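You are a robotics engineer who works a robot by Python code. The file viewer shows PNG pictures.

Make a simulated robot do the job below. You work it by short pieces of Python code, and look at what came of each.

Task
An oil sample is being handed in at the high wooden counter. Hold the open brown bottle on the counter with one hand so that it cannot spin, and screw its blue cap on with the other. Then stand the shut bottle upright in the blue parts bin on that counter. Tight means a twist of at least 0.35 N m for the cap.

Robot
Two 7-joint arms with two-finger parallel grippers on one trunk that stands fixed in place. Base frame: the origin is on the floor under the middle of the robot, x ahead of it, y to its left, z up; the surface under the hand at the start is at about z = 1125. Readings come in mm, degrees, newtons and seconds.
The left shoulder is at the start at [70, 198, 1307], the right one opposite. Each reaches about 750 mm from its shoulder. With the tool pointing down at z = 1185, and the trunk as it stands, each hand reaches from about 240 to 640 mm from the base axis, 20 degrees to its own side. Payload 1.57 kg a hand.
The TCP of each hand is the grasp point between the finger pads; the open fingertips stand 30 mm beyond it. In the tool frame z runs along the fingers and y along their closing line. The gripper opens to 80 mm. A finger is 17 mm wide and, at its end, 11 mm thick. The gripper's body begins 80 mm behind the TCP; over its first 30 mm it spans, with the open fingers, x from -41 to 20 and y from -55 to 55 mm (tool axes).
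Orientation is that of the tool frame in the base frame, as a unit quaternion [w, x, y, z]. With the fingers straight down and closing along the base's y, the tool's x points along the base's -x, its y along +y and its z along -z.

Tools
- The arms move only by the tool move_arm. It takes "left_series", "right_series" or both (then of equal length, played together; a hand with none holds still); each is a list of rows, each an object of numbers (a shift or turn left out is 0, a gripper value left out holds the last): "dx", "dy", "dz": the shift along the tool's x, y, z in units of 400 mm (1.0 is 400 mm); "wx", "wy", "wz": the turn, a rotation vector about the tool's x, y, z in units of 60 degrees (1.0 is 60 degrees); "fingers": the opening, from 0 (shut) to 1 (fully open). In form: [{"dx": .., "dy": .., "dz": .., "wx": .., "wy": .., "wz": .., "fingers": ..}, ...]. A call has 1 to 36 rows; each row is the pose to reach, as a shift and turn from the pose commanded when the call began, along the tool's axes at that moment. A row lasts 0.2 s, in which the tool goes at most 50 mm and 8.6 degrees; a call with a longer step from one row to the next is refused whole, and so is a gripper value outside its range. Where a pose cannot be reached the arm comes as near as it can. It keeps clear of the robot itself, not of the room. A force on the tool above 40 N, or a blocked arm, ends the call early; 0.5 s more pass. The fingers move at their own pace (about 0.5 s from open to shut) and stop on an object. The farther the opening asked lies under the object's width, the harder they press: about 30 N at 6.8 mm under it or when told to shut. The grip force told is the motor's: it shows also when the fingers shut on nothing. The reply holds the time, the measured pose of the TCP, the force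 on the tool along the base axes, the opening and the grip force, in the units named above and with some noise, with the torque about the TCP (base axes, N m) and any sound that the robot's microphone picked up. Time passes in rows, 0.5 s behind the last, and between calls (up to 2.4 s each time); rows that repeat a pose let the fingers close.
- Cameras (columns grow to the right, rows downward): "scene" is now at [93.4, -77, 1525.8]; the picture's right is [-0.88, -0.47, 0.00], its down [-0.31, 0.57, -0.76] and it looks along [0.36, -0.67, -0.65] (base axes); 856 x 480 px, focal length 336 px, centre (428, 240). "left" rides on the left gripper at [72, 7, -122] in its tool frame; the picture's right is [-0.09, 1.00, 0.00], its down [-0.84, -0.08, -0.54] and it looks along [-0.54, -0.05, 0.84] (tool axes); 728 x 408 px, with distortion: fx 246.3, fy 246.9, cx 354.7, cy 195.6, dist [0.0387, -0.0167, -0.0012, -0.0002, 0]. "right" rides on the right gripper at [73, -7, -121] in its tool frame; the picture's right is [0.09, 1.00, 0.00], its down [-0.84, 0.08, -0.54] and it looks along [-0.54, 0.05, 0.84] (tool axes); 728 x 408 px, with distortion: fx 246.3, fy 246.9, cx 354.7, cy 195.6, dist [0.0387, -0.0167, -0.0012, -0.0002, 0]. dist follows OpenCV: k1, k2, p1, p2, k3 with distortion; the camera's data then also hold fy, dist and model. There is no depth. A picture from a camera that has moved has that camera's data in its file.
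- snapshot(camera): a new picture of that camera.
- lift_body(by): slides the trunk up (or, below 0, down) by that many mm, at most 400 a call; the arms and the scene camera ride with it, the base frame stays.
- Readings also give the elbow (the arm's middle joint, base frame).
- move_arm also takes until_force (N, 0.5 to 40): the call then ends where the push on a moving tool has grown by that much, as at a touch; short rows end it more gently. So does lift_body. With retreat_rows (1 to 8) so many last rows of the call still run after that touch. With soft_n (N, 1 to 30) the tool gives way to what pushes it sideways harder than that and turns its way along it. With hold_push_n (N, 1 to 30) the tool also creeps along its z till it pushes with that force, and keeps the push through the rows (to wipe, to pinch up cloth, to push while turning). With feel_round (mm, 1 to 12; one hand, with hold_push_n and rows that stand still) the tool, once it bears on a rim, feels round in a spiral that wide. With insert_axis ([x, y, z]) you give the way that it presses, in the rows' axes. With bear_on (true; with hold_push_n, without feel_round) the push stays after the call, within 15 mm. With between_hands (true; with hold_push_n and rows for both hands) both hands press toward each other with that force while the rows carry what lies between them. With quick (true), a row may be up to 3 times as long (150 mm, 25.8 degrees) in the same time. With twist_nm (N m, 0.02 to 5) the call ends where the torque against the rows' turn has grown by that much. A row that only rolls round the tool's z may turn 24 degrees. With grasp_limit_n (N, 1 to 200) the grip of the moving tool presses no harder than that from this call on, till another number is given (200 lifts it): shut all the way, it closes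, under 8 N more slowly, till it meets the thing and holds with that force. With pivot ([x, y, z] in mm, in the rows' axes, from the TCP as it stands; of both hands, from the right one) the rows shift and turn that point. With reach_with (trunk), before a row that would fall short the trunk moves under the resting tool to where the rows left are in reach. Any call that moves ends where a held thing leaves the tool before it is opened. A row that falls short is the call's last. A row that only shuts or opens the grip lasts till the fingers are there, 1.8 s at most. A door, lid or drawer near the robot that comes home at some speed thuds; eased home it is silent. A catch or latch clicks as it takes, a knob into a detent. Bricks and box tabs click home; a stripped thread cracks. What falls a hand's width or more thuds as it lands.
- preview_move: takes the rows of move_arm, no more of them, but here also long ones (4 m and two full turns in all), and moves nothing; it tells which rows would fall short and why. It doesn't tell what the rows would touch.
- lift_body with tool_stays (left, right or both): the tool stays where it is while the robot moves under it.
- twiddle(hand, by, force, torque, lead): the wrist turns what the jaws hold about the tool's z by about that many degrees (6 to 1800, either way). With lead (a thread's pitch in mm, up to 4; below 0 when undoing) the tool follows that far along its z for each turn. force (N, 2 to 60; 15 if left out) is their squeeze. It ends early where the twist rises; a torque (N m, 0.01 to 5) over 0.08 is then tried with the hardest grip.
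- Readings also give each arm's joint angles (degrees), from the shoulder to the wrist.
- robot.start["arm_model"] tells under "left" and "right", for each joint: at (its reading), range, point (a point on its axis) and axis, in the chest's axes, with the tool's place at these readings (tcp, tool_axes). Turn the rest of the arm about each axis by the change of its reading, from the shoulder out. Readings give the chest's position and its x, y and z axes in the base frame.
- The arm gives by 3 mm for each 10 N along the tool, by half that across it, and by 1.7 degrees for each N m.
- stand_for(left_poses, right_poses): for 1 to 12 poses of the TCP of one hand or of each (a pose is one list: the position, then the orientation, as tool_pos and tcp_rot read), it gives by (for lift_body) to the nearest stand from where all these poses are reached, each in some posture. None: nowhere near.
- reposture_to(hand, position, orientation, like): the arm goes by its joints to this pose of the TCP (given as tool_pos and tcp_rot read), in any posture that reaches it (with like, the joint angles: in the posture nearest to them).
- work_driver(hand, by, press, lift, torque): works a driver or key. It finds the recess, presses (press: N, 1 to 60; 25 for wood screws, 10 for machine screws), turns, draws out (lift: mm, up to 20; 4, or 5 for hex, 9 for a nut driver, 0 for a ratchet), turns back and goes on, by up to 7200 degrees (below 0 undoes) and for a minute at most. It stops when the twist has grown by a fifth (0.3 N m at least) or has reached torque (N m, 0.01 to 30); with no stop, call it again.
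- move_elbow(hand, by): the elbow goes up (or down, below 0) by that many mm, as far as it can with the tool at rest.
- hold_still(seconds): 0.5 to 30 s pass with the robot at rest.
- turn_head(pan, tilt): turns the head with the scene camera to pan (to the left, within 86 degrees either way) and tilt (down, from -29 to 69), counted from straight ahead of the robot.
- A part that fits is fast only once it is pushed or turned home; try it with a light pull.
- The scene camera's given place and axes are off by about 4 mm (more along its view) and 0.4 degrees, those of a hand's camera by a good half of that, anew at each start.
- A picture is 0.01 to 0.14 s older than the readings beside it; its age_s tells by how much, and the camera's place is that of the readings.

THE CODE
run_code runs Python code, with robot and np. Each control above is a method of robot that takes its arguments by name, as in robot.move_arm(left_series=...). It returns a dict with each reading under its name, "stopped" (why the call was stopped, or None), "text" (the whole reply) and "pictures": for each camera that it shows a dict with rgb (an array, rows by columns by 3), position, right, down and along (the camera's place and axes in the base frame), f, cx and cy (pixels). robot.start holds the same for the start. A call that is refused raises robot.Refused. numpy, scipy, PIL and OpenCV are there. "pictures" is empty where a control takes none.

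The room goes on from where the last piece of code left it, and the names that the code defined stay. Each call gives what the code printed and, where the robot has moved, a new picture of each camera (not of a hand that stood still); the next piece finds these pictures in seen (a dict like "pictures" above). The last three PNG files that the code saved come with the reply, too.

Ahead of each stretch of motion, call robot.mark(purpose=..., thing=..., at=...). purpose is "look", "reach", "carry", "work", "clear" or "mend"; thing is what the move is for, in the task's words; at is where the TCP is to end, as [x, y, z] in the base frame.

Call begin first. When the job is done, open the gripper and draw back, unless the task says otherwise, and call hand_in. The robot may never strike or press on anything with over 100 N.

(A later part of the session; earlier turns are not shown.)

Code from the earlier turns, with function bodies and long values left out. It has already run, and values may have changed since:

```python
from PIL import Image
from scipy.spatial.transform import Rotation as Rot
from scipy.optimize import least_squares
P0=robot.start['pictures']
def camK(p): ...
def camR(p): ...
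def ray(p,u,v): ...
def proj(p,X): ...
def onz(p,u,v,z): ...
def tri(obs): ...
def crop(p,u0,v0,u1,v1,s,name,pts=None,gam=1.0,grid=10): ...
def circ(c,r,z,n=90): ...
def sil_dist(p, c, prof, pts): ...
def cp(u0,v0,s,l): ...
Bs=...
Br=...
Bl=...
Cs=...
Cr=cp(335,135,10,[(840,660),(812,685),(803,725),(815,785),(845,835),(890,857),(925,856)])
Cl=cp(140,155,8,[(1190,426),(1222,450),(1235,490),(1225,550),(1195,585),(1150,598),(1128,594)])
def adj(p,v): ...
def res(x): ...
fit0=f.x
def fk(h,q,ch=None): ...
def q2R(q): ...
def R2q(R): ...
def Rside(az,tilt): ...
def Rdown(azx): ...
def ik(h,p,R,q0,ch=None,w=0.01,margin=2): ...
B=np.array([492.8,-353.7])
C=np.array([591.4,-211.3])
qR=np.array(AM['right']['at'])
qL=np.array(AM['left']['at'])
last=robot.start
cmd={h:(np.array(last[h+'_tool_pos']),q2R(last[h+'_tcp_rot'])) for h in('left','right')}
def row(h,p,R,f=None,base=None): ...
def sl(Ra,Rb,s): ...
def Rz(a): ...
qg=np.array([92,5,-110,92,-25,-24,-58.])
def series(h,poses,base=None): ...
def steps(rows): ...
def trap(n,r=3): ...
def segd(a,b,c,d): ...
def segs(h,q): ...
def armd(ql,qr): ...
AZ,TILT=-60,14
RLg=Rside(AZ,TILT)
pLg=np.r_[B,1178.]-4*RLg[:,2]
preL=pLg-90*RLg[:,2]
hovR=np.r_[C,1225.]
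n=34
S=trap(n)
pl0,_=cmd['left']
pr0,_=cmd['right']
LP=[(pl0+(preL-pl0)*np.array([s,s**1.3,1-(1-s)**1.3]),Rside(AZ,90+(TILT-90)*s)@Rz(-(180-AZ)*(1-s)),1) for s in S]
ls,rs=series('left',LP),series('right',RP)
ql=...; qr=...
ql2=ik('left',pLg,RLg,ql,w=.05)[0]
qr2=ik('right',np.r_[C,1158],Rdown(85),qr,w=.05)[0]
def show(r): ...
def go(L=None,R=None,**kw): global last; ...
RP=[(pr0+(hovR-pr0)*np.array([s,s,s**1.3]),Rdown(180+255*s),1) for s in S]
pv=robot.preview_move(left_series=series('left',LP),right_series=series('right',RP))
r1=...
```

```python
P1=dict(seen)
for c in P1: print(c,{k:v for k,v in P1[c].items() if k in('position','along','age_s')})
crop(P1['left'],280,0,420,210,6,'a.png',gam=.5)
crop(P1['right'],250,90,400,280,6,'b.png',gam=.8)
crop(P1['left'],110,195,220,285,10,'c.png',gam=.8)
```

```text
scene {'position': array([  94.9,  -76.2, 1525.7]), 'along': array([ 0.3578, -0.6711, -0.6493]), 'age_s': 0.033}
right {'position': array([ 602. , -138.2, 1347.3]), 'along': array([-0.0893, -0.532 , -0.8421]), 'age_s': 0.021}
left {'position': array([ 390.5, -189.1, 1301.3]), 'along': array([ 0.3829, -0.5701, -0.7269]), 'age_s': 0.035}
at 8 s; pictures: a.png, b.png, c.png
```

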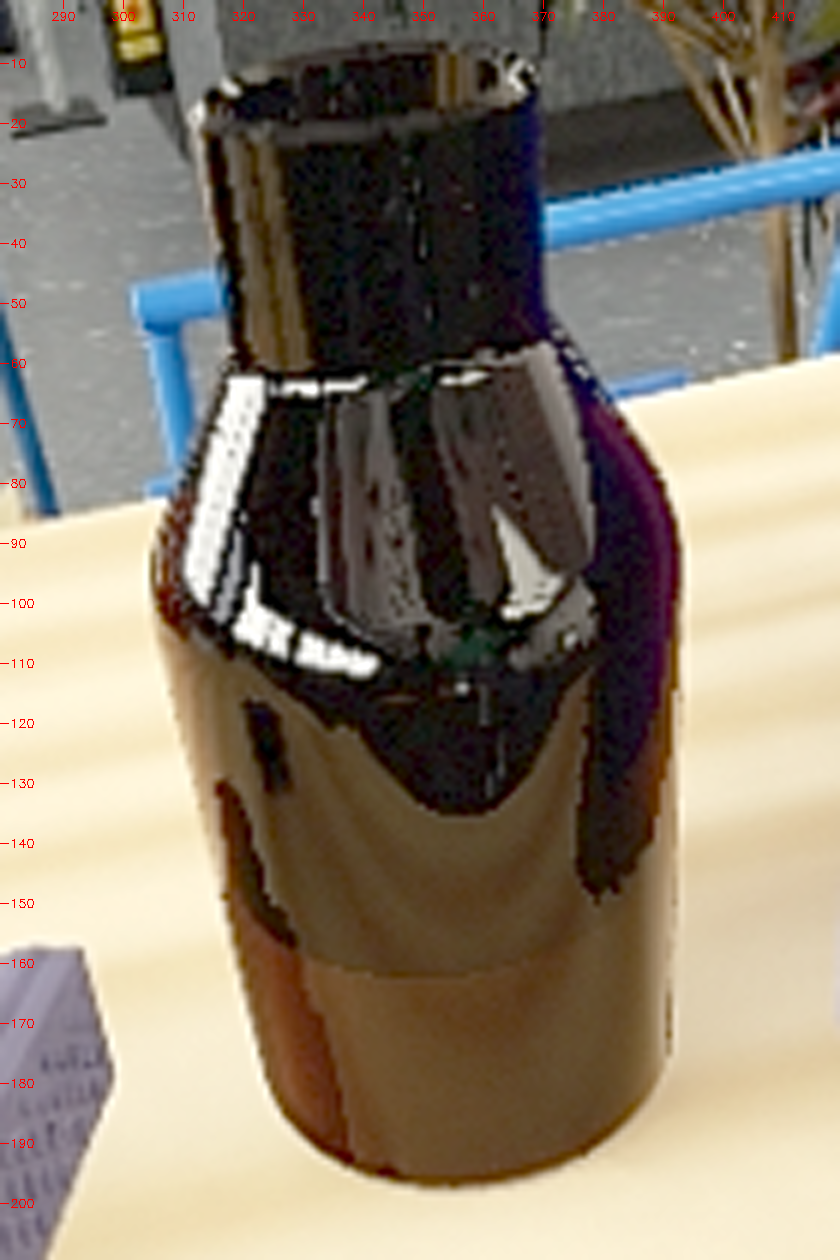

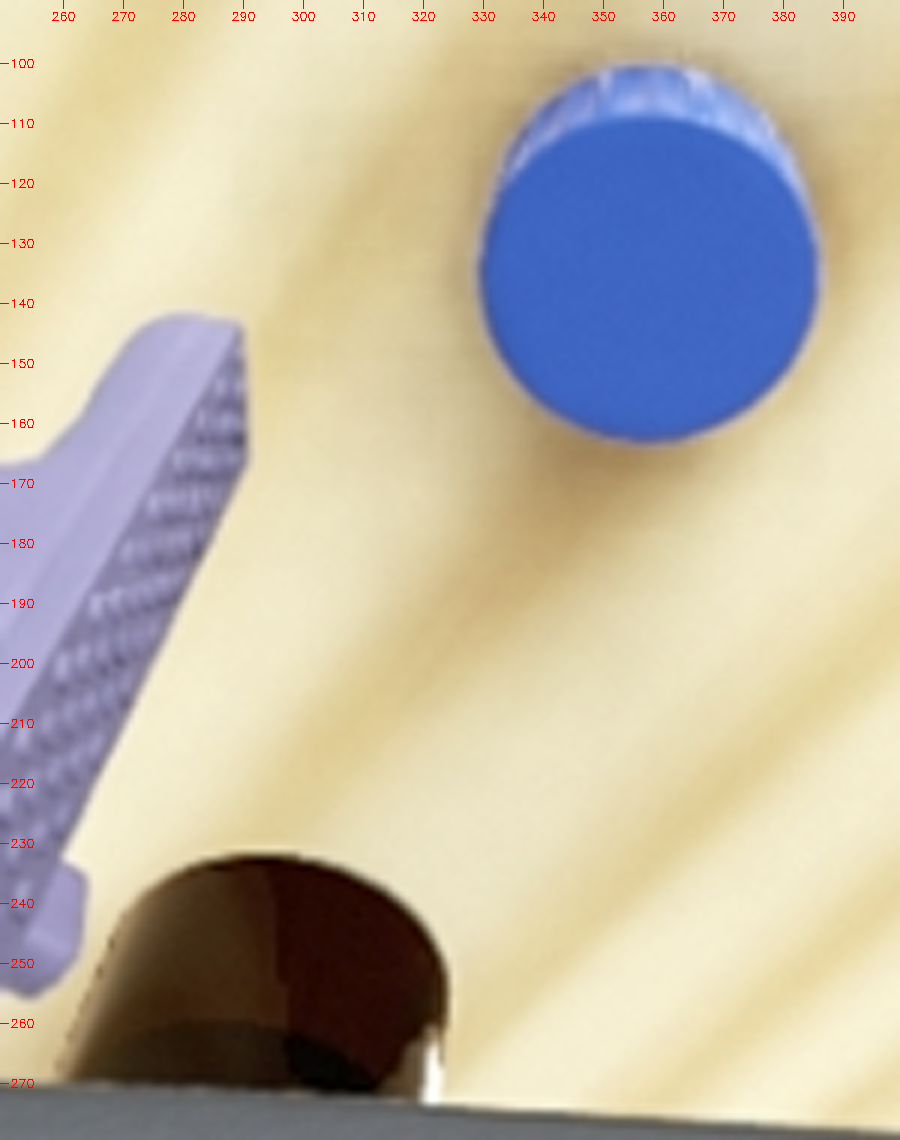

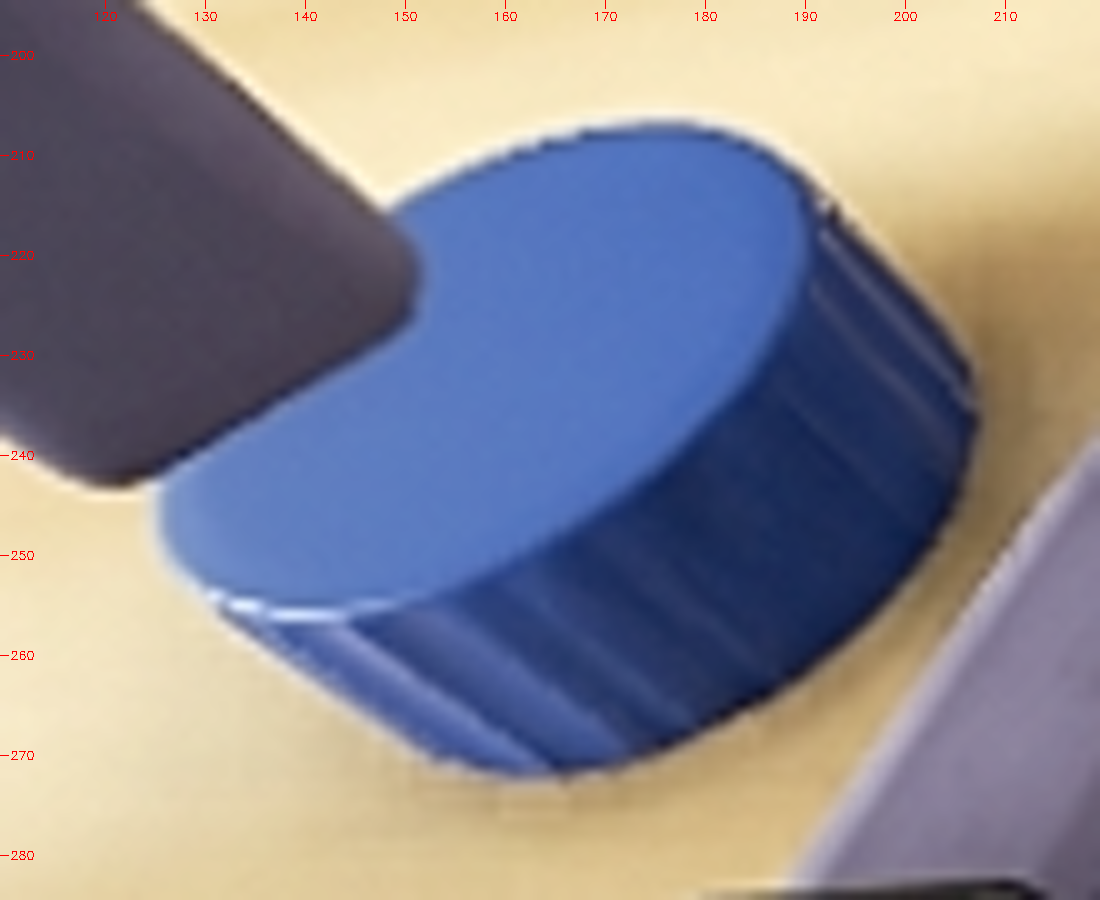

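```python
Bl1=cp(280,0,6,[(196,115),(240,78),(330,52),(430,42),(520,55),(541,85),(543,200),(546,300),(590,365),(650,460),(681,540),(683,620),(680,800),(674,1000),(660,1090),(600,1145),(520,1178),(440,1186),(350,1166),(290,1122),(262,1060),(228,920),(185,740),(152,580),(165,510),(200,425),(228,320),(210,200)])
Br1=cp(250,90,6,[(62,1060),(110,940),(150,888),(210,860),(270,853),(340,868),(410,912),(443,965),(448,1010)])
Cr1=cp(250,90,6,[(650,62),(590,73),(535,112),(503,165),(478,265),(492,340),(550,412),(645,444),(740,415),(800,350),(821,268),(802,180),(768,115),(715,75)])
Cl1=cp(110,195,10,[(400,198),(500,153),(600,127),(680,121),(750,137),(810,182),(890,275),(965,365),(978,420),(945,530),(870,620),(760,705),(640,762),(530,778),(440,763),(330,688),(215,603),(165,550),(157,505)])
Ct_r1=cp(250,90,6,[(650,114),(580,127),(525,165),(720,128),(775,168)])
Ct_l1=cp(110,195,10,[(808,250),(775,340),(700,430),(600,507),(470,578),(320,613)])
a=np.hstack([crop(P1['right'],270,130,310,190,10,None),crop(P1['right'],395,135,435,195,10,None),crop(P1['left'],270,140,310,200,10,None),crop(P1['left'],405,130,445,190,10,None)])
Image.fromarray(a).save('a.png')
def adjc(p,v):
    q=dict(p); Rc=camR(p); R=Rot.from_rotvec(Rc.T@np.radians(v[3:6])).as_matrix()
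    q['position']=np.array(p['position'])+Rc.T@v[:3]
    for k in('right','down','along'): q[k]=R@np.array(p[k])
    return q
TIPS={'right':np.array([(289.5,143.3),(290.5,166),(414,154),(409,175)]),'left':np.array([(292.7,157),(298.3,178),(420,147),(421,170)])}
def tipres(h,p,r,hw,tz):
    t=np.array(r[h+'_tool_pos']);R=q2R(r[h+'_tcp_rot'])
    X=np.array([[hw,-40,tz],[-hw,-40,tz],[hw,40,tz],[-hw,40,tz]])@R.T+t
    return (proj(p,X)-TIPS[h]).ravel()
def res(x,wt=1):
    bx,by,z0,R,h1,h2,r,h3,cx,cy,cr,ch=x[:12]
    prof=[(R-1.5,z0),(R,z0+2),(R,z0+h1),(r+1,z0+h2),(r,z0+h2+.1),(r,z0+h3)]
    V={n:x[12+6*i:18+6*i] for i,n in enumerate(['scene','right','left'])}
    out=[]
    for Pp,n,Bp,Cp,Ct in [(P0,'scene',Bs,Cs,None),(P0,'right',Br,Cr,None),(P0,'left',Bl,Cl,None),(P1,'right',Br1,Cr1,Ct_r1),(P1,'left',Bl1,Cl1,Ct_l1)]:
        p=adjc(Pp[n],V[n])
        out+=list(sil_dist(p,(bx,by),prof,Bp)/.6)+list(sil_dist(p,(cx,cy),[(cr,z0),(cr,z0+ch)],Cp)/.6)
        if Ct is not None: out+=list(sil_dist(p,(cx,cy),[(cr,z0+ch-.1),(cr,z0+ch)],Ct)/.6)
    for n,sp,sa in[('scene',4,.4),('right',2,.25),('left',2,.25)]: out+=list(V[n][:3]/sp)+list(V[n][3:]/sa)
    for h in('left','right'): out+=list(wt*tipres(h,adjc(P1[h],V[h]),r1,x[30],x[31])/1.0)
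    out+=[(z0-1125)/4,(x[30]-8.5)/2,(x[31]-30)/2]
    return np.array(out)
for wt in(0,1):
    f=least_squares(res,np.r_[fit0[:12],np.zeros(18),8.5,30],args=(wt,))
    print(f.x[:12].round(2),f.x[12:].round(2),f.cost); J=f.jac; print(np.sqrt(np.diag(np.linalg.inv(J.T@J)))[:12].round(2))
    for h,i in(('right',18),('left',24)): print(tipres(h,adjc(P1[h],f.x[i:i+6]),r1,*f.x[30:]).round(1))
fit1=f.x
```

```text
[ 494.14 -353.09 1124.78   34.59   88.06  112.45   18.31  135.74  593.28 -210.74   23.36   25.4 ] [ 0.54  2.7   4.54 -0.17  0.42 -0.18 -0.73  1.92  2.04 -0.26  0.47 -0.01  0.39  0.98  3.65 -0.28 -0.14  0.22  8.5  30.  ] 43.14259172267826
[0.44 0.41 0.79 0.16 0.79 0.87 0.15 0.51 0.6  0.44 0.12 0.33]
[2.8 1.4 2.9 2.5 0.6 1.6 0.  3.1]
[ 2.1 -2.8  2.2 -0.9 -1.4 -4.1 -3.6 -3. ]
[ 494.84 -353.75 1125.01   34.34   87.76  111.79   18.18  134.97  593.52 -212.25   23.26   25.27] [-1.1   2.7   7.87 -0.11  0.45 -0.14  0.77  3.54  3.85 -0.12  0.22 -0.07  0.82 -1.16  5.91 -0.51 -0.32  0.09  7.86 28.95] 57.0207685788045
[0.3  0.32 0.42 0.15 0.75 0.82 0.14 0.41 0.31 0.28 0.1  0.33]
[0.7 0.5 0.8 0.2 0.3 0.9 0.  1.2]
[ 1.3  0.5  1.1  0.9  0.2 -0.8 -2.1 -1.1]
at 8 s; pictures: a.png
```

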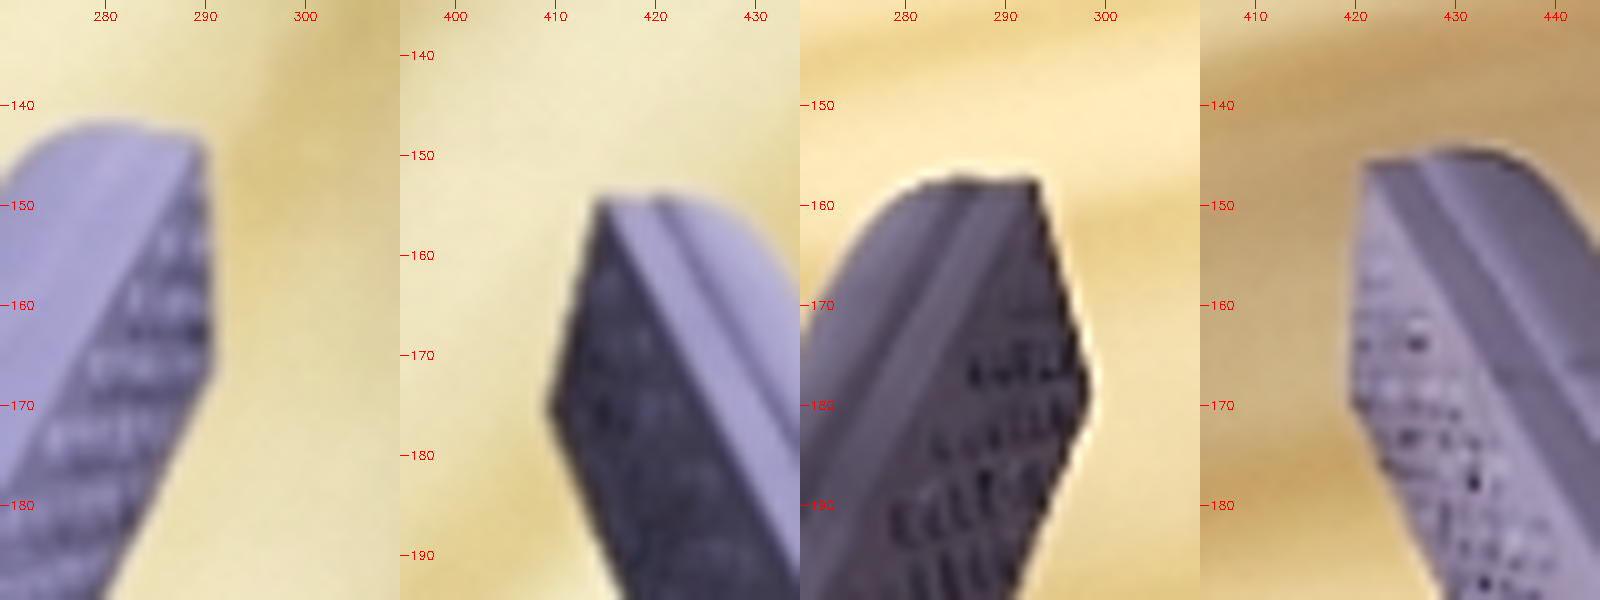

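```python
def sync(*hs):
    for h in hs: cmd[h]=(np.array(last[h+'_tool_pos']),q2R(last[h+'_tcp_rot']))
sync('left','right')
B=np.array([494.6,-353.5]); C=np.array([593.5,-212.0]); Z0=1125.
pLg=np.r_[B,1178.]-5*RLg[:,2]; pRg=np.r_[C,1159.]; RRg=Rdown(80)
S=trap(8,3)
LP=[(cmd['left'][0]+(pLg-cmd['left'][0])*s,sl(cmd['left'][1],RLg,s),1) for s in S]
RP=[(cmd['right'][0]+(pRg-cmd['right'][0])*np.array([min(1,1.5*s),min(1,1.5*s),s]),sl(cmd['right'][1],RRg,s),.82) for s in S]
LP+=[(pLg,RLg,1),(pLg,RLg,0)]; RP+=[(pRg,RRg,.82),(pRg,RRg,0)]
pv=robot.preview_move(left_series=series('left',LP),right_series=series('right',RP)); print(pv['text'])
if pv['text'].startswith('every row'):
    robot.mark(purpose='reach',thing='open brown bottle and its blue cap',at=pLg.round(1).tolist())
    r2=go(LP,RP)
```

```text
every row is in reach
stopped: None
time_s: 11.8
left_tool_pos: [492.8, -350.4, 1178.2]
left_tcp_rot: [0.306, 0.682, -0.396, 0.532]
left_force: [0.9, -1.1, -0.3]
left_mean force: [-0.21, -0.25, 0.11]
left_torque: [-0.03, -0.04, -0.01]
left_width: 67.4
left_finger_force: 29.8
left_joint angles: [83.3, -16.4, -110.2, 57.7, -12.7, -14.6, -69.3]
left_elbow: [300.8, 102.8, 1268.3]
right_tool_pos: [593.6, -212.5, 1158.0]
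right_tcp_rot: [0.001, 0.765, 0.644, 0.001]
right_force: [-0.5, -0.8, 0.4]
right_mean force: [-0.1, -0.16, 0.05]
right_torque: [0.0, -0.01, 0.01]
right_width: 45.8
right_finger_force: 29.4
right_joint angles: [117.5, -13.7, 134.8, 54.0, 45.9, 79.4, -105.3]
right_elbow: [298.5, -157.7, 1405.3]
left joints allow a turn about the tool's z of: [90.0, -100.0]
right joints allow a turn about the tool's z of: [280.0, -70.0]
trunk travel left (down, up): [-880.0, 60.0]
chest position: [4.9, -2.6, 1307.1]
chest axes: [[1.0, 0.0, -0.0038], [0.0, 1.0, 0.0014], [0.0038, -0.0014, 1.0]]
head pan, tilt: [-61.8, 40.4]
at 12 s; pictures: scene, right, left
```

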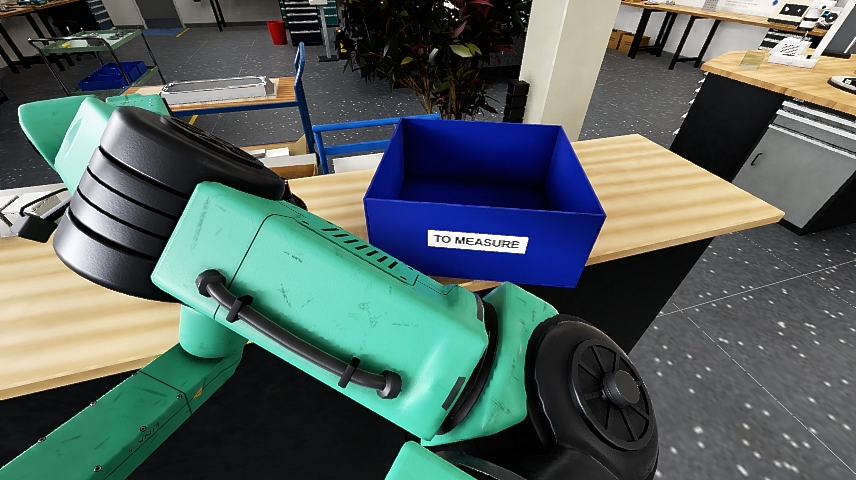

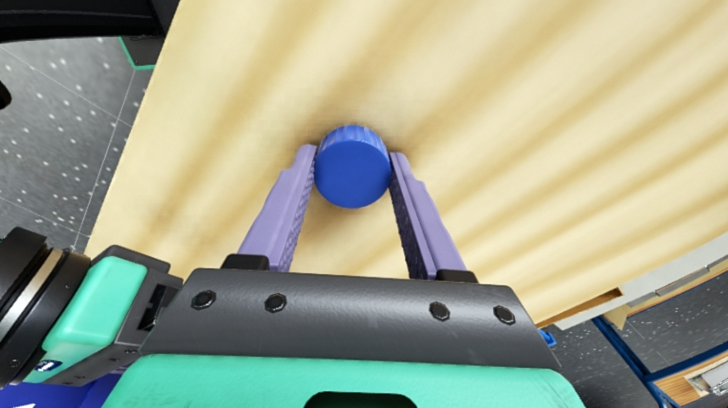

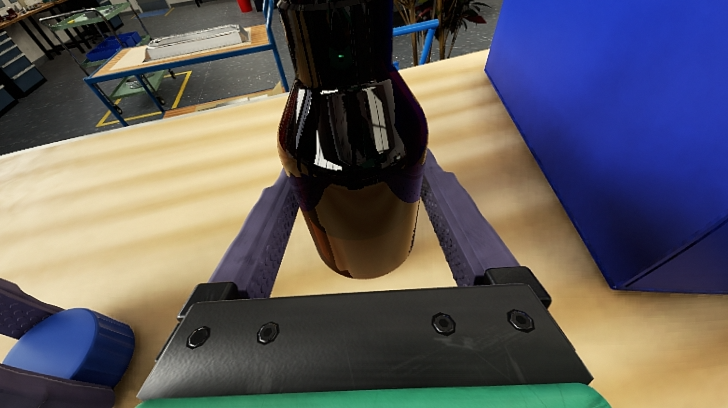

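```python
P2=dict(seen)
V={n:fit1[12+6*i:18+6*i] for i,n in enumerate(['scene','right','left'])}
pr=adjc(P2['right'],V['right']); pl=adjc(P2['left'],V['left'])
crop(pr,290,110,420,220,9,'a.png',pts=np.vstack([proj(pr,circ(C,23.3,z)) for z in(1125,1150.3)]),gam=.8)
crop(pl,255,0,455,290,4,'b.png',pts=np.vstack([proj(pl,circ(B,r,z)) for r,z in[(33,1125),(34.4,1212.8),(18.2,1237),(18.2,1260)]]),gam=.5,grid=20)
crop(pl,0,290,150,408,7,'c.png',pts=np.vstack([proj(pl,circ(C,23.3,z)) for z in(1125,1150.3)]),gam=.7)
```

```text
at 12 s; pictures: a.png, b.png, c.png
```

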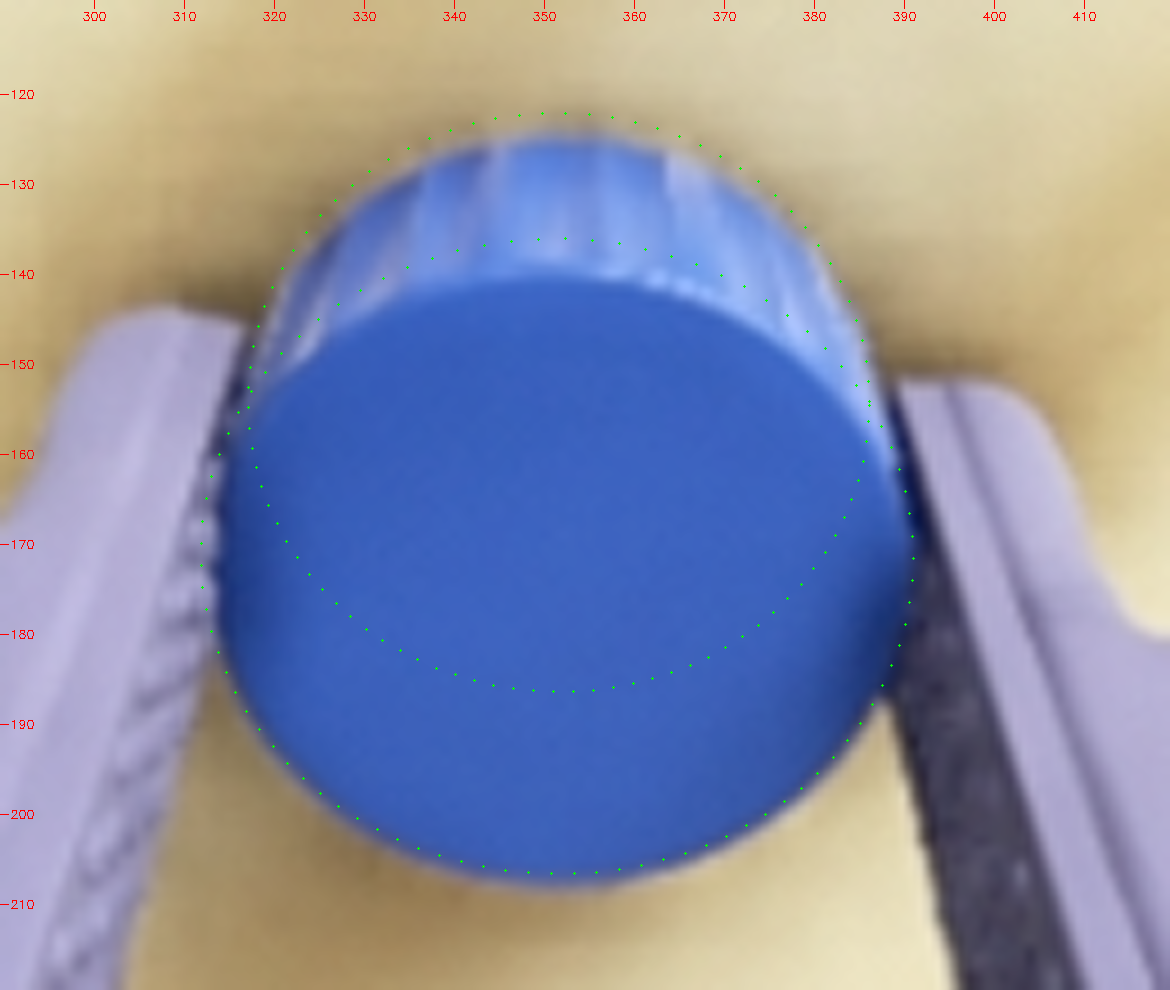

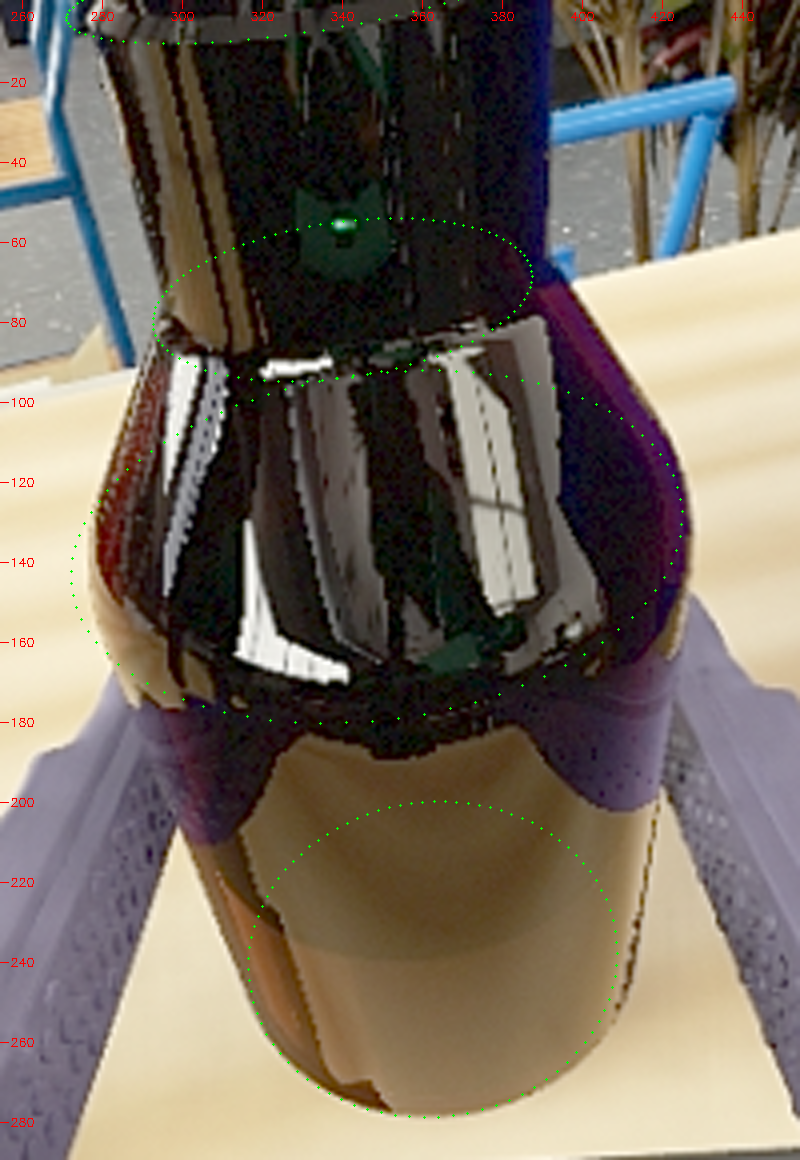

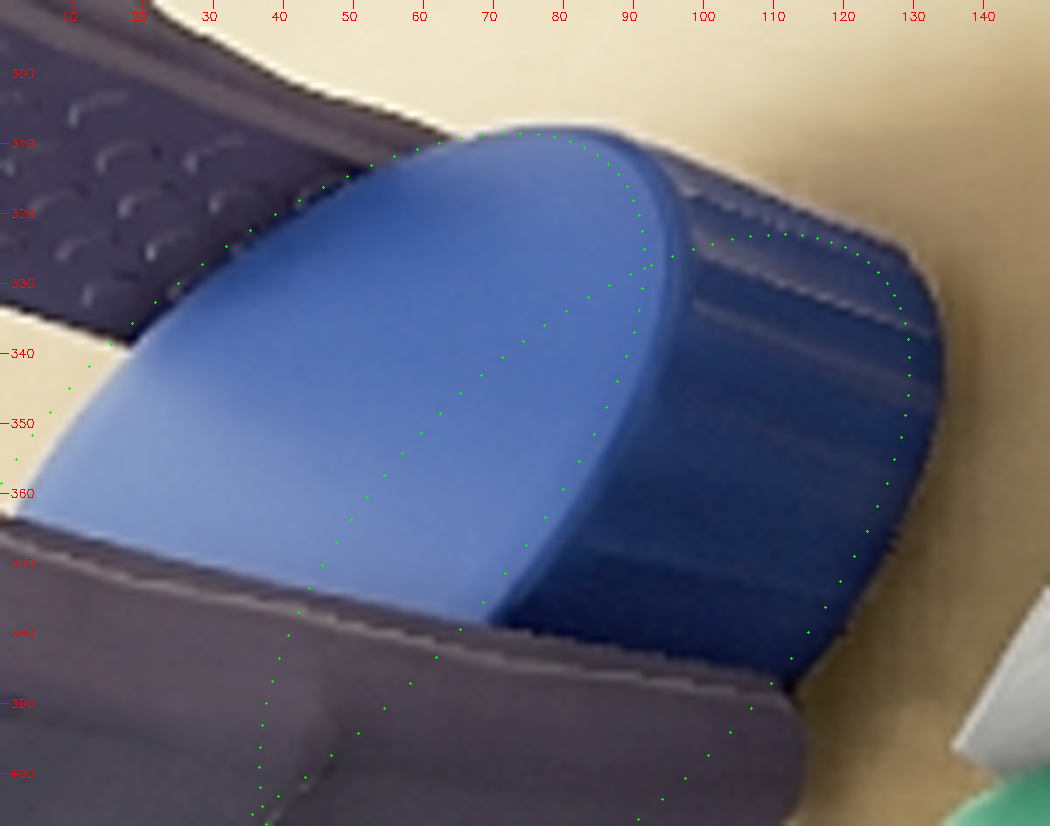

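```python
def bez(P,S):
    P=np.array(P,float); from math import comb
    n=len(P)-1; t=np.linspace(0,1,400)
    c=sum(comb(n,k)*((1-t)**(n-k)*t**k)[:,None]*P[k] for k in range(n+1))
    l=np.r_[0,np.cumsum(np.linalg.norm(np.diff(c,axis=0),axis=1))]; l/=l[-1]
    return np.array([[np.interp(s,l,c[:,j]) for j in range(3)] for s in S])
sync('right')
B=np.array([494.1,-353.9]); capoff=np.array([-0.8,0,0])
AZR=108; RR=Rdown(AZR); pH=np.r_[B,1260+33+14]-RR@capoff
p0=cmd['right'][0]; S=trap(12,3)
path=bez([p0,p0+[0,0,110],np.r_[(p0[:2]*.55+pH[:2]*.45),1335],pH],S); print(path.round())
RP=[(p,sl(cmd['right'][1],RR,s)) for p,s in zip(path,S)]
pv=robot.preview_move(right_series=series('right',RP)); print(pv['text'])
if pv['text'].startswith('every row'):
    robot.mark(purpose='carry',thing='blue cap',at=pH.round(1).tolist())
    r3=go(None,RP)
```

```text
[[ 593. -213. 1167.]
 [ 593. -214. 1185.]
 [ 590. -218. 1211.]
 [ 584. -225. 1237.]
 [ 577. -236. 1260.]
 [ 567. -251. 1281.]
 [ 554. -268. 1297.]
 [ 540. -288. 1308.]
 [ 525. -310. 1313.]
 [ 509. -332. 1312.]
 [ 499. -346. 1309.]
 [ 494. -353. 1307.]]
every row is in reach
stopped: None
time_s: 15.3
left_tool_pos: [492.5, -350.5, 1178.2]
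left_tcp_rot: [0.307, 0.682, -0.397, 0.532]
left_force: [0.0, -0.1, 0.3]
left_torque: [0.0, 0.02, -0.02]
left_width: 67.4
left_finger_force: 29.9
left_joint angles: [83.2, -16.3, -110.1, 57.7, -12.8, -14.5, -69.3]
left_elbow: [300.8, 102.8, 1268.3]
right_tool_pos: [495.3, -350.2, 1307.7]
right_tcp_rot: [-0.001, 0.588, 0.809, -0.003]
right_force: [-0.3, 0.1, 0.4]
right_torque: [0.0, -0.02, -0.03]
right_width: 45.8
right_finger_force: 29.8
right_joint angles: [141.4, -5.4, 126.0, 67.2, 33.0, 90.9, -152.9]
right_elbow: [240.1, -197.5, 1491.3]
right joints allow a turn about the tool's z of: [340.0, -30.0]
trunk travel left (down, up): [-880.0, 60.0]
chest position: [4.9, -2.2, 1306.3]
chest axes: [[1.0, 0.0, -0.0033], [0.0, 1.0, 0.0017], [0.0033, -0.0017, 1.0]]
head pan, tilt: [-61.8, 40.4]
at 15 s; pictures: scene, right
```

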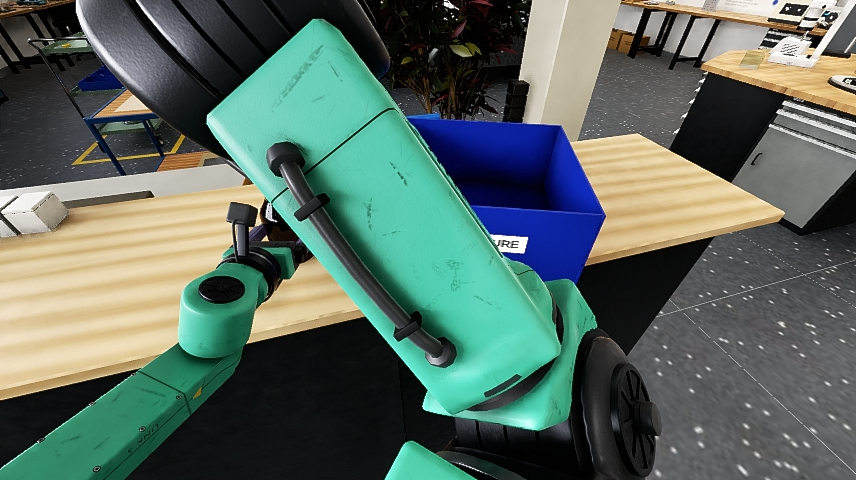

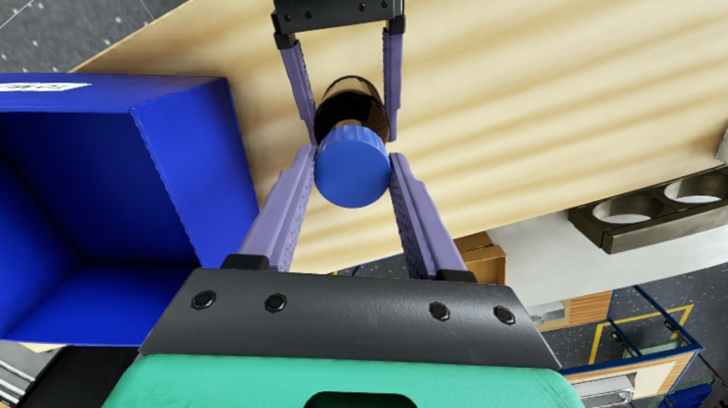

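```python
P3=dict(seen)
sn=robot.snapshot(camera='left'); print(sn['text']); P3['left']=sn['pictures']['left']
pr=adjc(P3['right'],V['right']); pl=adjc(P3['left'],V['left'])
print(P3['right']['position'], r3['pictures']['right']['position'] if 'right' in r3['pictures'] else None)
prof=[(33,1125),(34.4,1212.8),(18.2,1238),(18.2,1260)]
crop(pr,295,65,410,165,10,'a.png',pts=np.vstack([proj(pr,circ(B,r,z)) for r,z in prof]),gam=.6)
crop(pl,255,0,455,290,4,'b.png',pts=np.vstack([proj(pl,circ(B,r,z)) for r,z in prof]),gam=.5,grid=20)
```

```text
taken
[ 467.6 -282.3 1431.2] None
at 15 s; pictures: a.png, b.png
```

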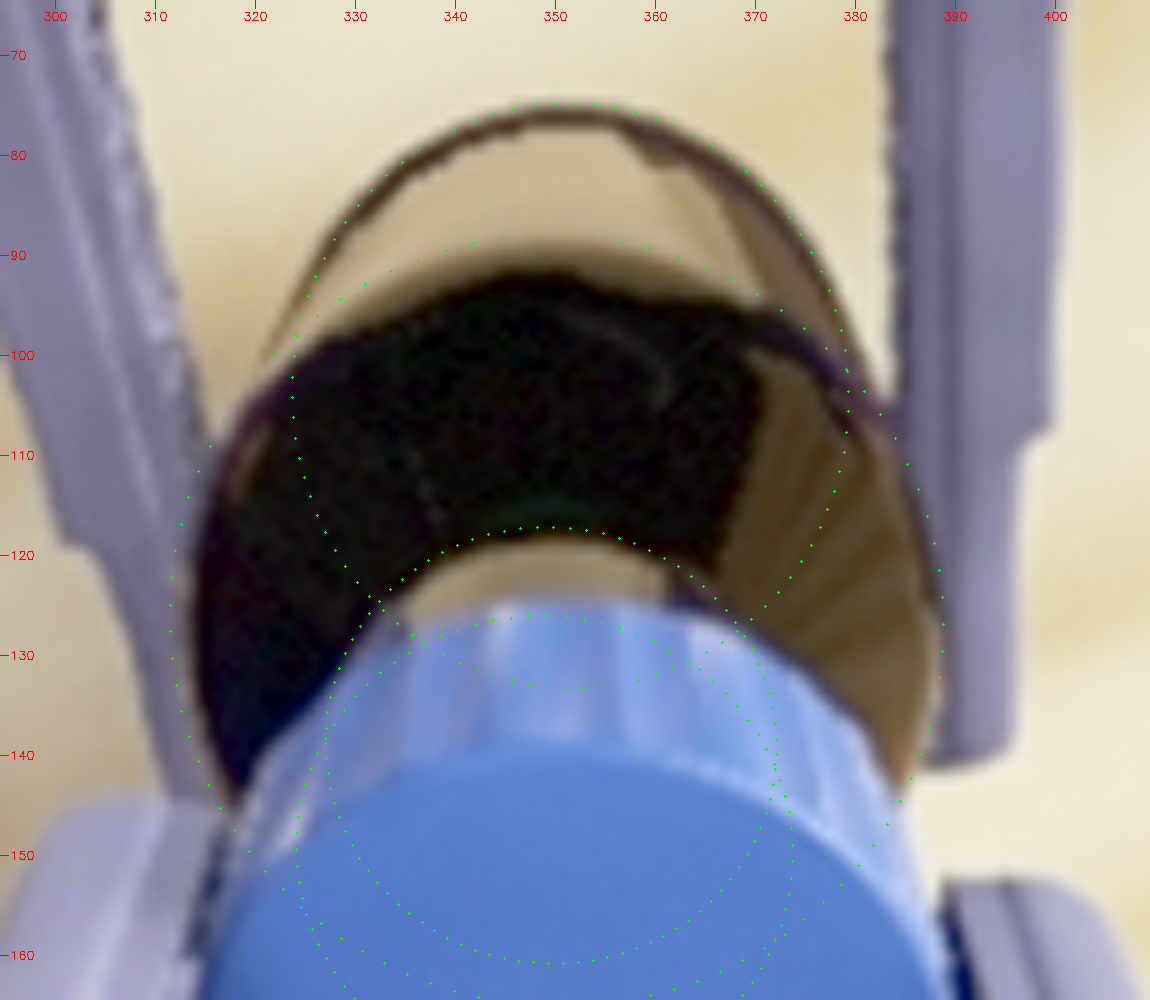

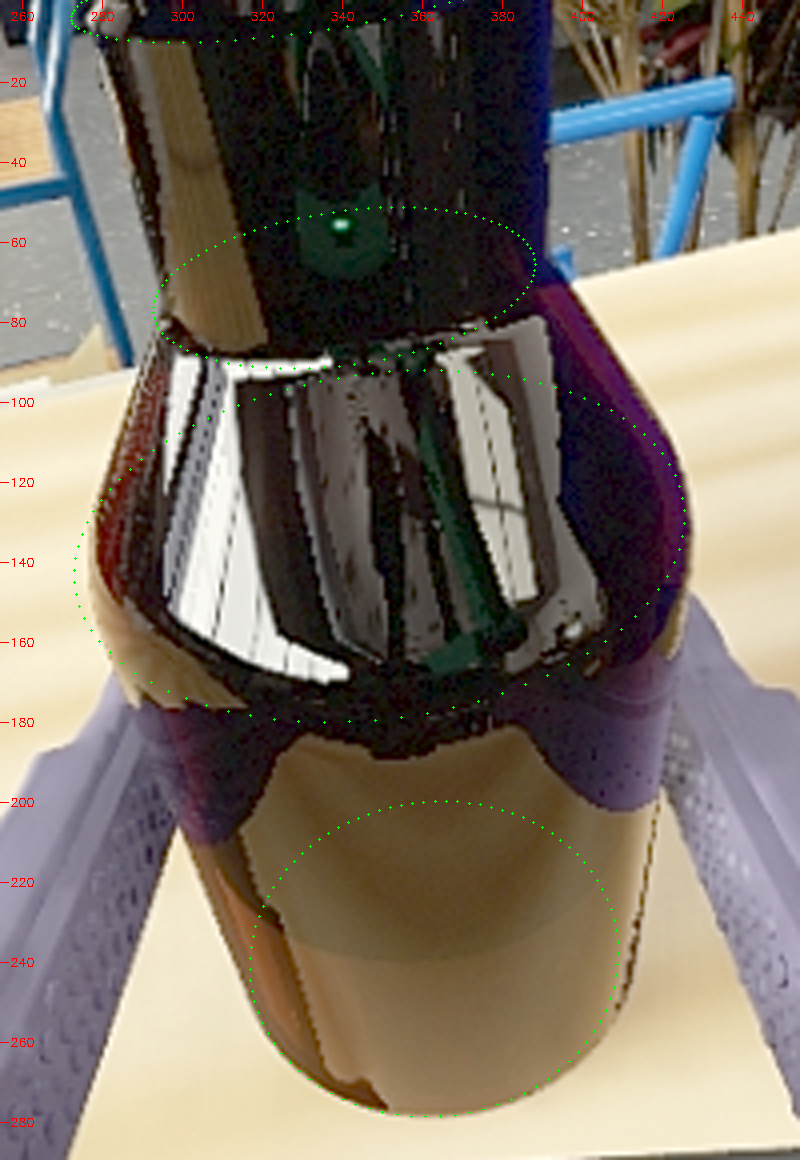

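```python
sync('right')
B=np.array([494.3,-354.4]); RR=Rdown(AZR); xy=(np.r_[B,0]-RR@capoff)[:2]
p0=cmd['right'][0]
RP=[(np.r_[(p0[:2]*.35+xy*.65),1304],RR)]+[(np.r_[xy,z],RR) for z in(1300,1296,1293,1290,1286,1282,1279,1276,1273,1270)]
robot.mark(purpose='carry',thing='blue cap',at=[float(xy[0]),float(xy[1]),1274.])
r4=go(None,RP,until_force=5)
sn=robot.snapshot(camera='left'); Image.fromarray(sn['pictures']['left']['rgb']).save('a.png')
```

```text
stopped: stopped in row 6 (right hand): the force on the tool changed by as much as was asked; the commanded pose now lies on the row's line, as far along as the tool got
time_s: 17.1
left_tool_pos: [492.7, -350.0, 1178.5]
left_tcp_rot: [0.306, 0.682, -0.397, 0.532]
left_force: [-1.0, -0.3, 0.1]
left_torque: [0.0, -0.03, 0.06]
left_width: 67.4
left_finger_force: 30.1
left_joint angles: [83.0, -16.3, -109.9, 57.5, -13.0, -14.4, -69.3]
left_elbow: [299.7, 104.8, 1269.0]
right_tool_pos: [493.1, -354.3, 1294.5]
right_tcp_rot: [0.0, 0.589, 0.808, 0.002]
right_force: [0.2, -0.2, 1.0]
right_torque: [0.08, -0.04, 0.0]
right_width: 45.8
right_finger_force: 29.9
right_joint angles: [141.8, -5.6, 126.6, 70.9, 33.2, 87.9, -154.2]
right_elbow: [236.0, -196.9, 1491.1]
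right joints allow a turn about the tool's z of: [340.0, -30.0]
trunk travel left (down, up): [-880.0, 60.0]
chest position: [4.0, -2.2, 1305.2]
chest axes: [[1.0, 0.0, -0.0028], [0.0, 1.0, 0.0016], [0.0028, -0.0016, 1.0]]
head pan, tilt: [-61.8, 40.4]
stopped in row 6 (right hand): the force on the tool changed by as much as was asked; the commanded pose now lies on the row's line, as far along as the tool got
at 17 s; pictures: scene, right, a.png
```

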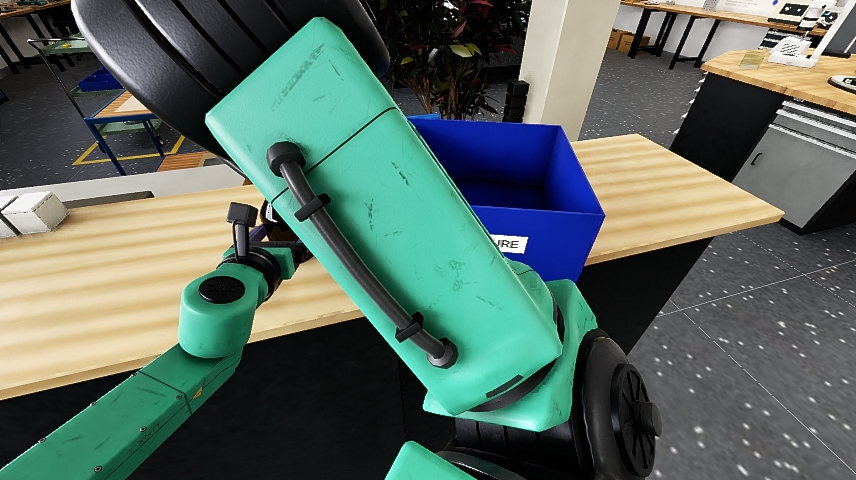

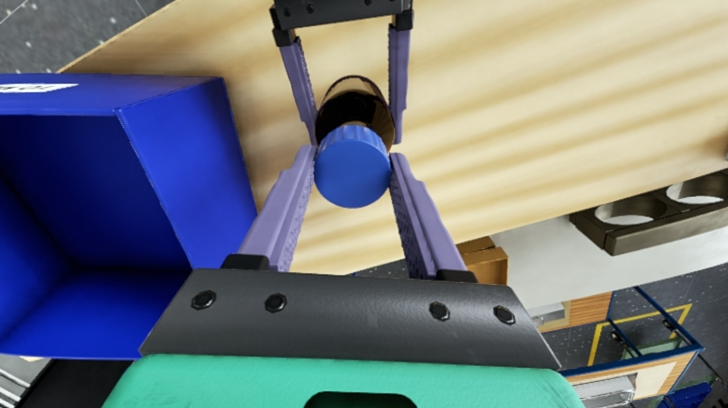

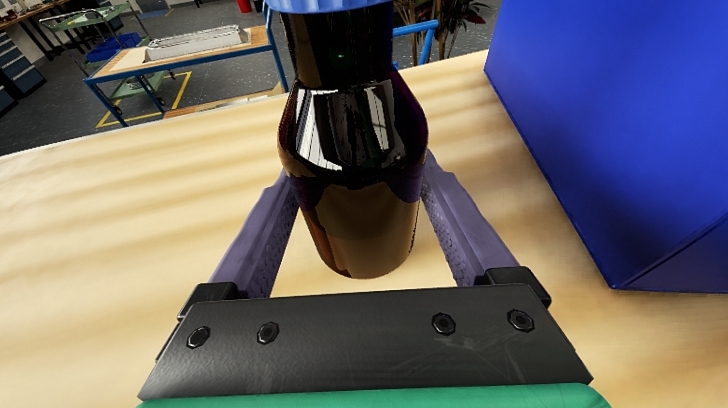

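```python
P4=dict(seen); P4['left']=sn['pictures']['left']
pr=adjc(P4['right'],V['right']); pl=adjc(P4['left'],V['left'])
t=np.array(r4['right_tool_pos']);Rr=q2R(r4['right_tcp_rot']); cb=t+Rr@(capoff+[0,0,33]); print(cb)
crop(pr,295,65,410,220,7,'a.png',pts=np.vstack([proj(pr,circ(B,r,z)) for r,z in prof]+[proj(pr,circ(cb,23.2,cb[2]))]),gam=.6)
a=crop(pl,245,0,425,100,8,None,pts=np.vstack([proj(pl,circ(B,r,z)) for r,z in prof]+[proj(pl,circ(cb,23.2,cb[2]))]),gam=.5,grid=0)
Image.fromarray(a).save('b.png')
```

```text
[ 493.42257366 -354.95494139 1261.49837886]
at 17 s; pictures: a.png, b.png
```

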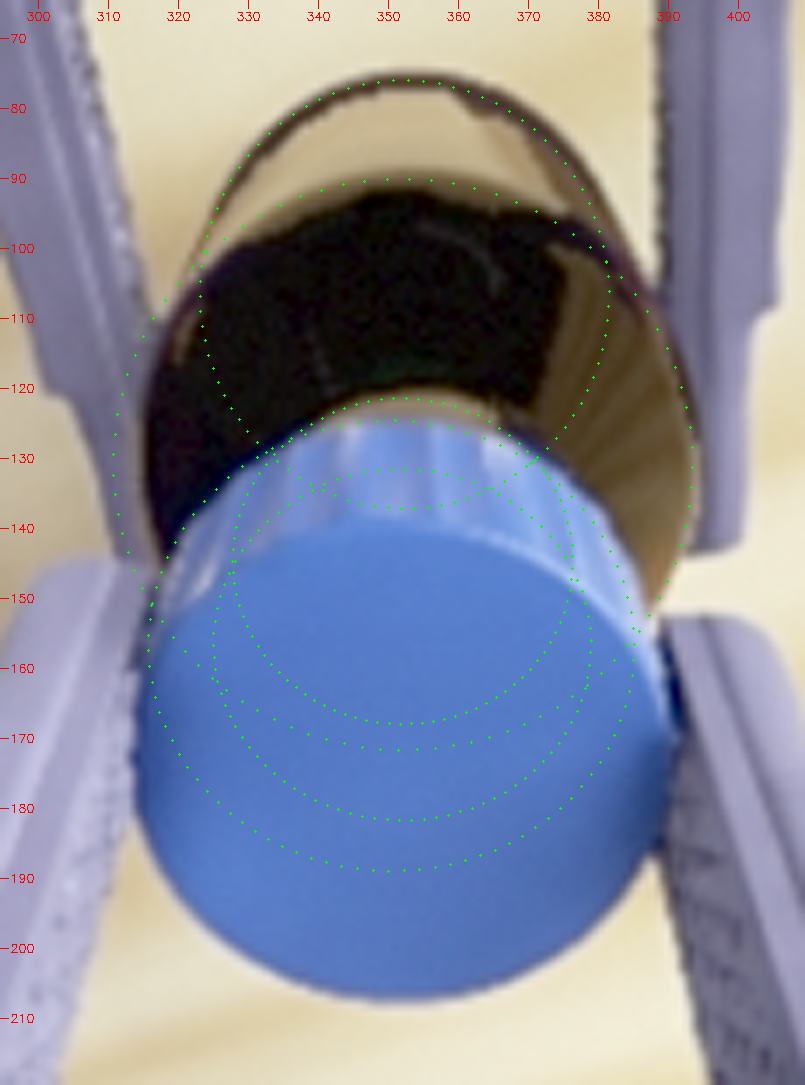

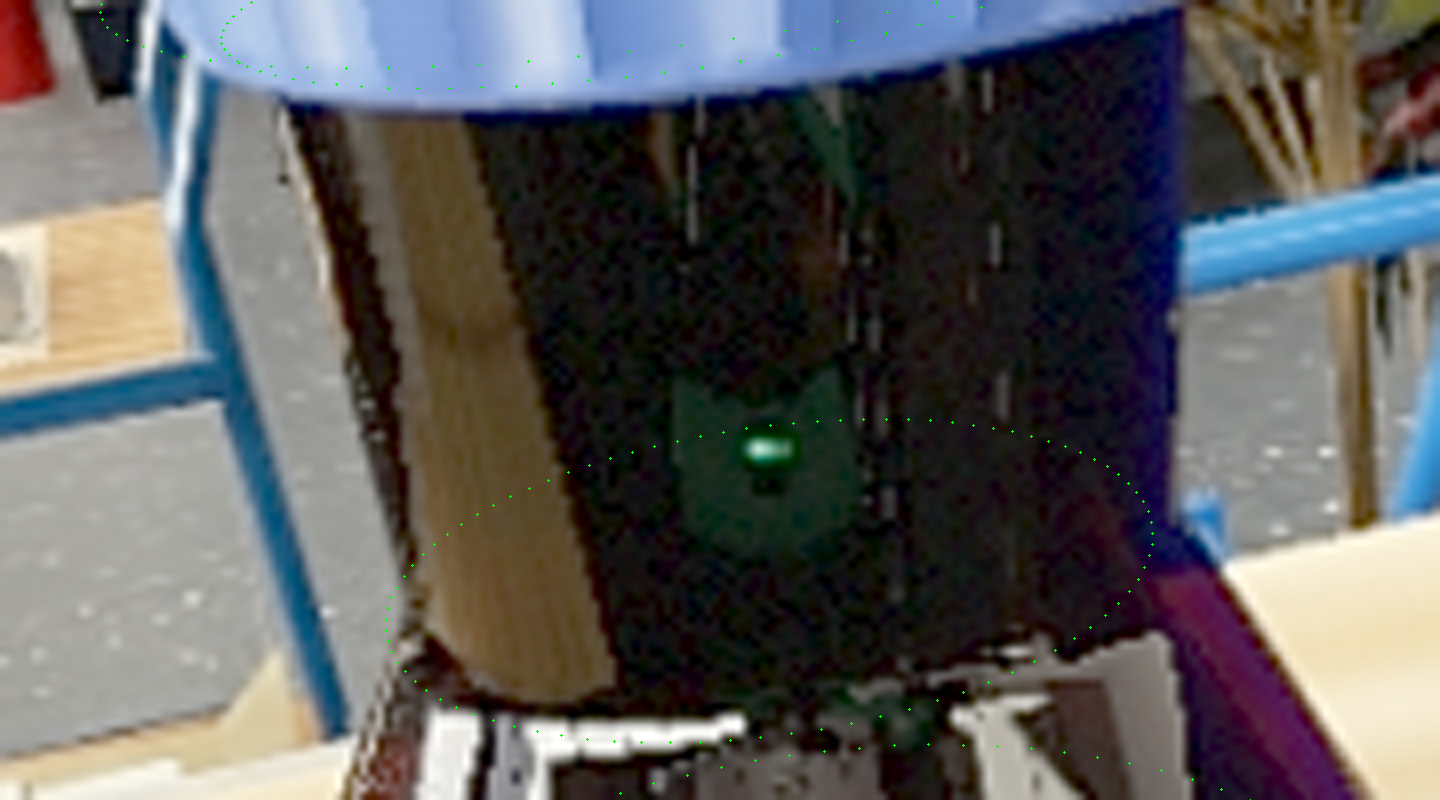

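```python
sync('right'); p0,R0=cmd['right']; d=np.array([1.7,1.5,0])
RP=[(p0+d+[0,0,z],R0) for z in(0.6,0.3,-1.5,-4,-7,-10,-13,-16,-19,-22,-24)]
robot.mark(purpose='carry',thing='blue cap',at=(p0+d+[0,0,-20]).round(1).tolist())
r5=go(None,RP,until_force=6)
sn=robot.snapshot(camera='left'); Image.fromarray(sn['pictures']['left']['rgb']).save('a.png')
```

```text
stopped: stopped in row 10 (right hand): the force on the tool changed by as much as was asked; the commanded pose now lies on the row's line, as far along as the tool got
time_s: 19.6
left_tool_pos: [492.7, -349.8, 1178.5]
left_tcp_rot: [0.307, 0.681, -0.397, 0.533]
left_force: [-0.8, -0.2, 1.1]
left_torque: [0.05, -0.08, 0.01]
left_width: 67.4
left_finger_force: 30.9
left_joint angles: [83.0, -16.3, -109.9, 57.6, -13.1, -14.5, -69.3]
left_elbow: [299.7, 104.8, 1269.0]
right_tool_pos: [493.3, -352.2, 1280.0]
right_tcp_rot: [0.0, 0.589, 0.808, 0.001]
right_force: [2.0, 0.4, 0.8]
right_torque: [0.03, 0.0, 0.02]
right_width: 45.8
right_finger_force: 30.2
right_joint angles: [141.3, -6.4, 127.6, 73.7, 33.6, 85.1, -154.5]
right_elbow: [241.1, -192.3, 1492.8]
right joints allow a turn about the tool's z of: [340.0, -30.0]
trunk travel left (down, up): [-880.0, 60.0]
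chest position: [4.1, -2.1, 1305.1]
chest axes: [[1.0, 0.0, -0.0029], [0.0, 1.0, 0.0016], [0.0029, -0.0016, 1.0]]
head pan, tilt: [-61.8, 40.4]
stopped in row 10 (right hand): the force on the tool changed by as much as was asked; the commanded pose now lies on the row's line, as far along as the tool got
at 20 s; pictures: scene, right, a.png
```

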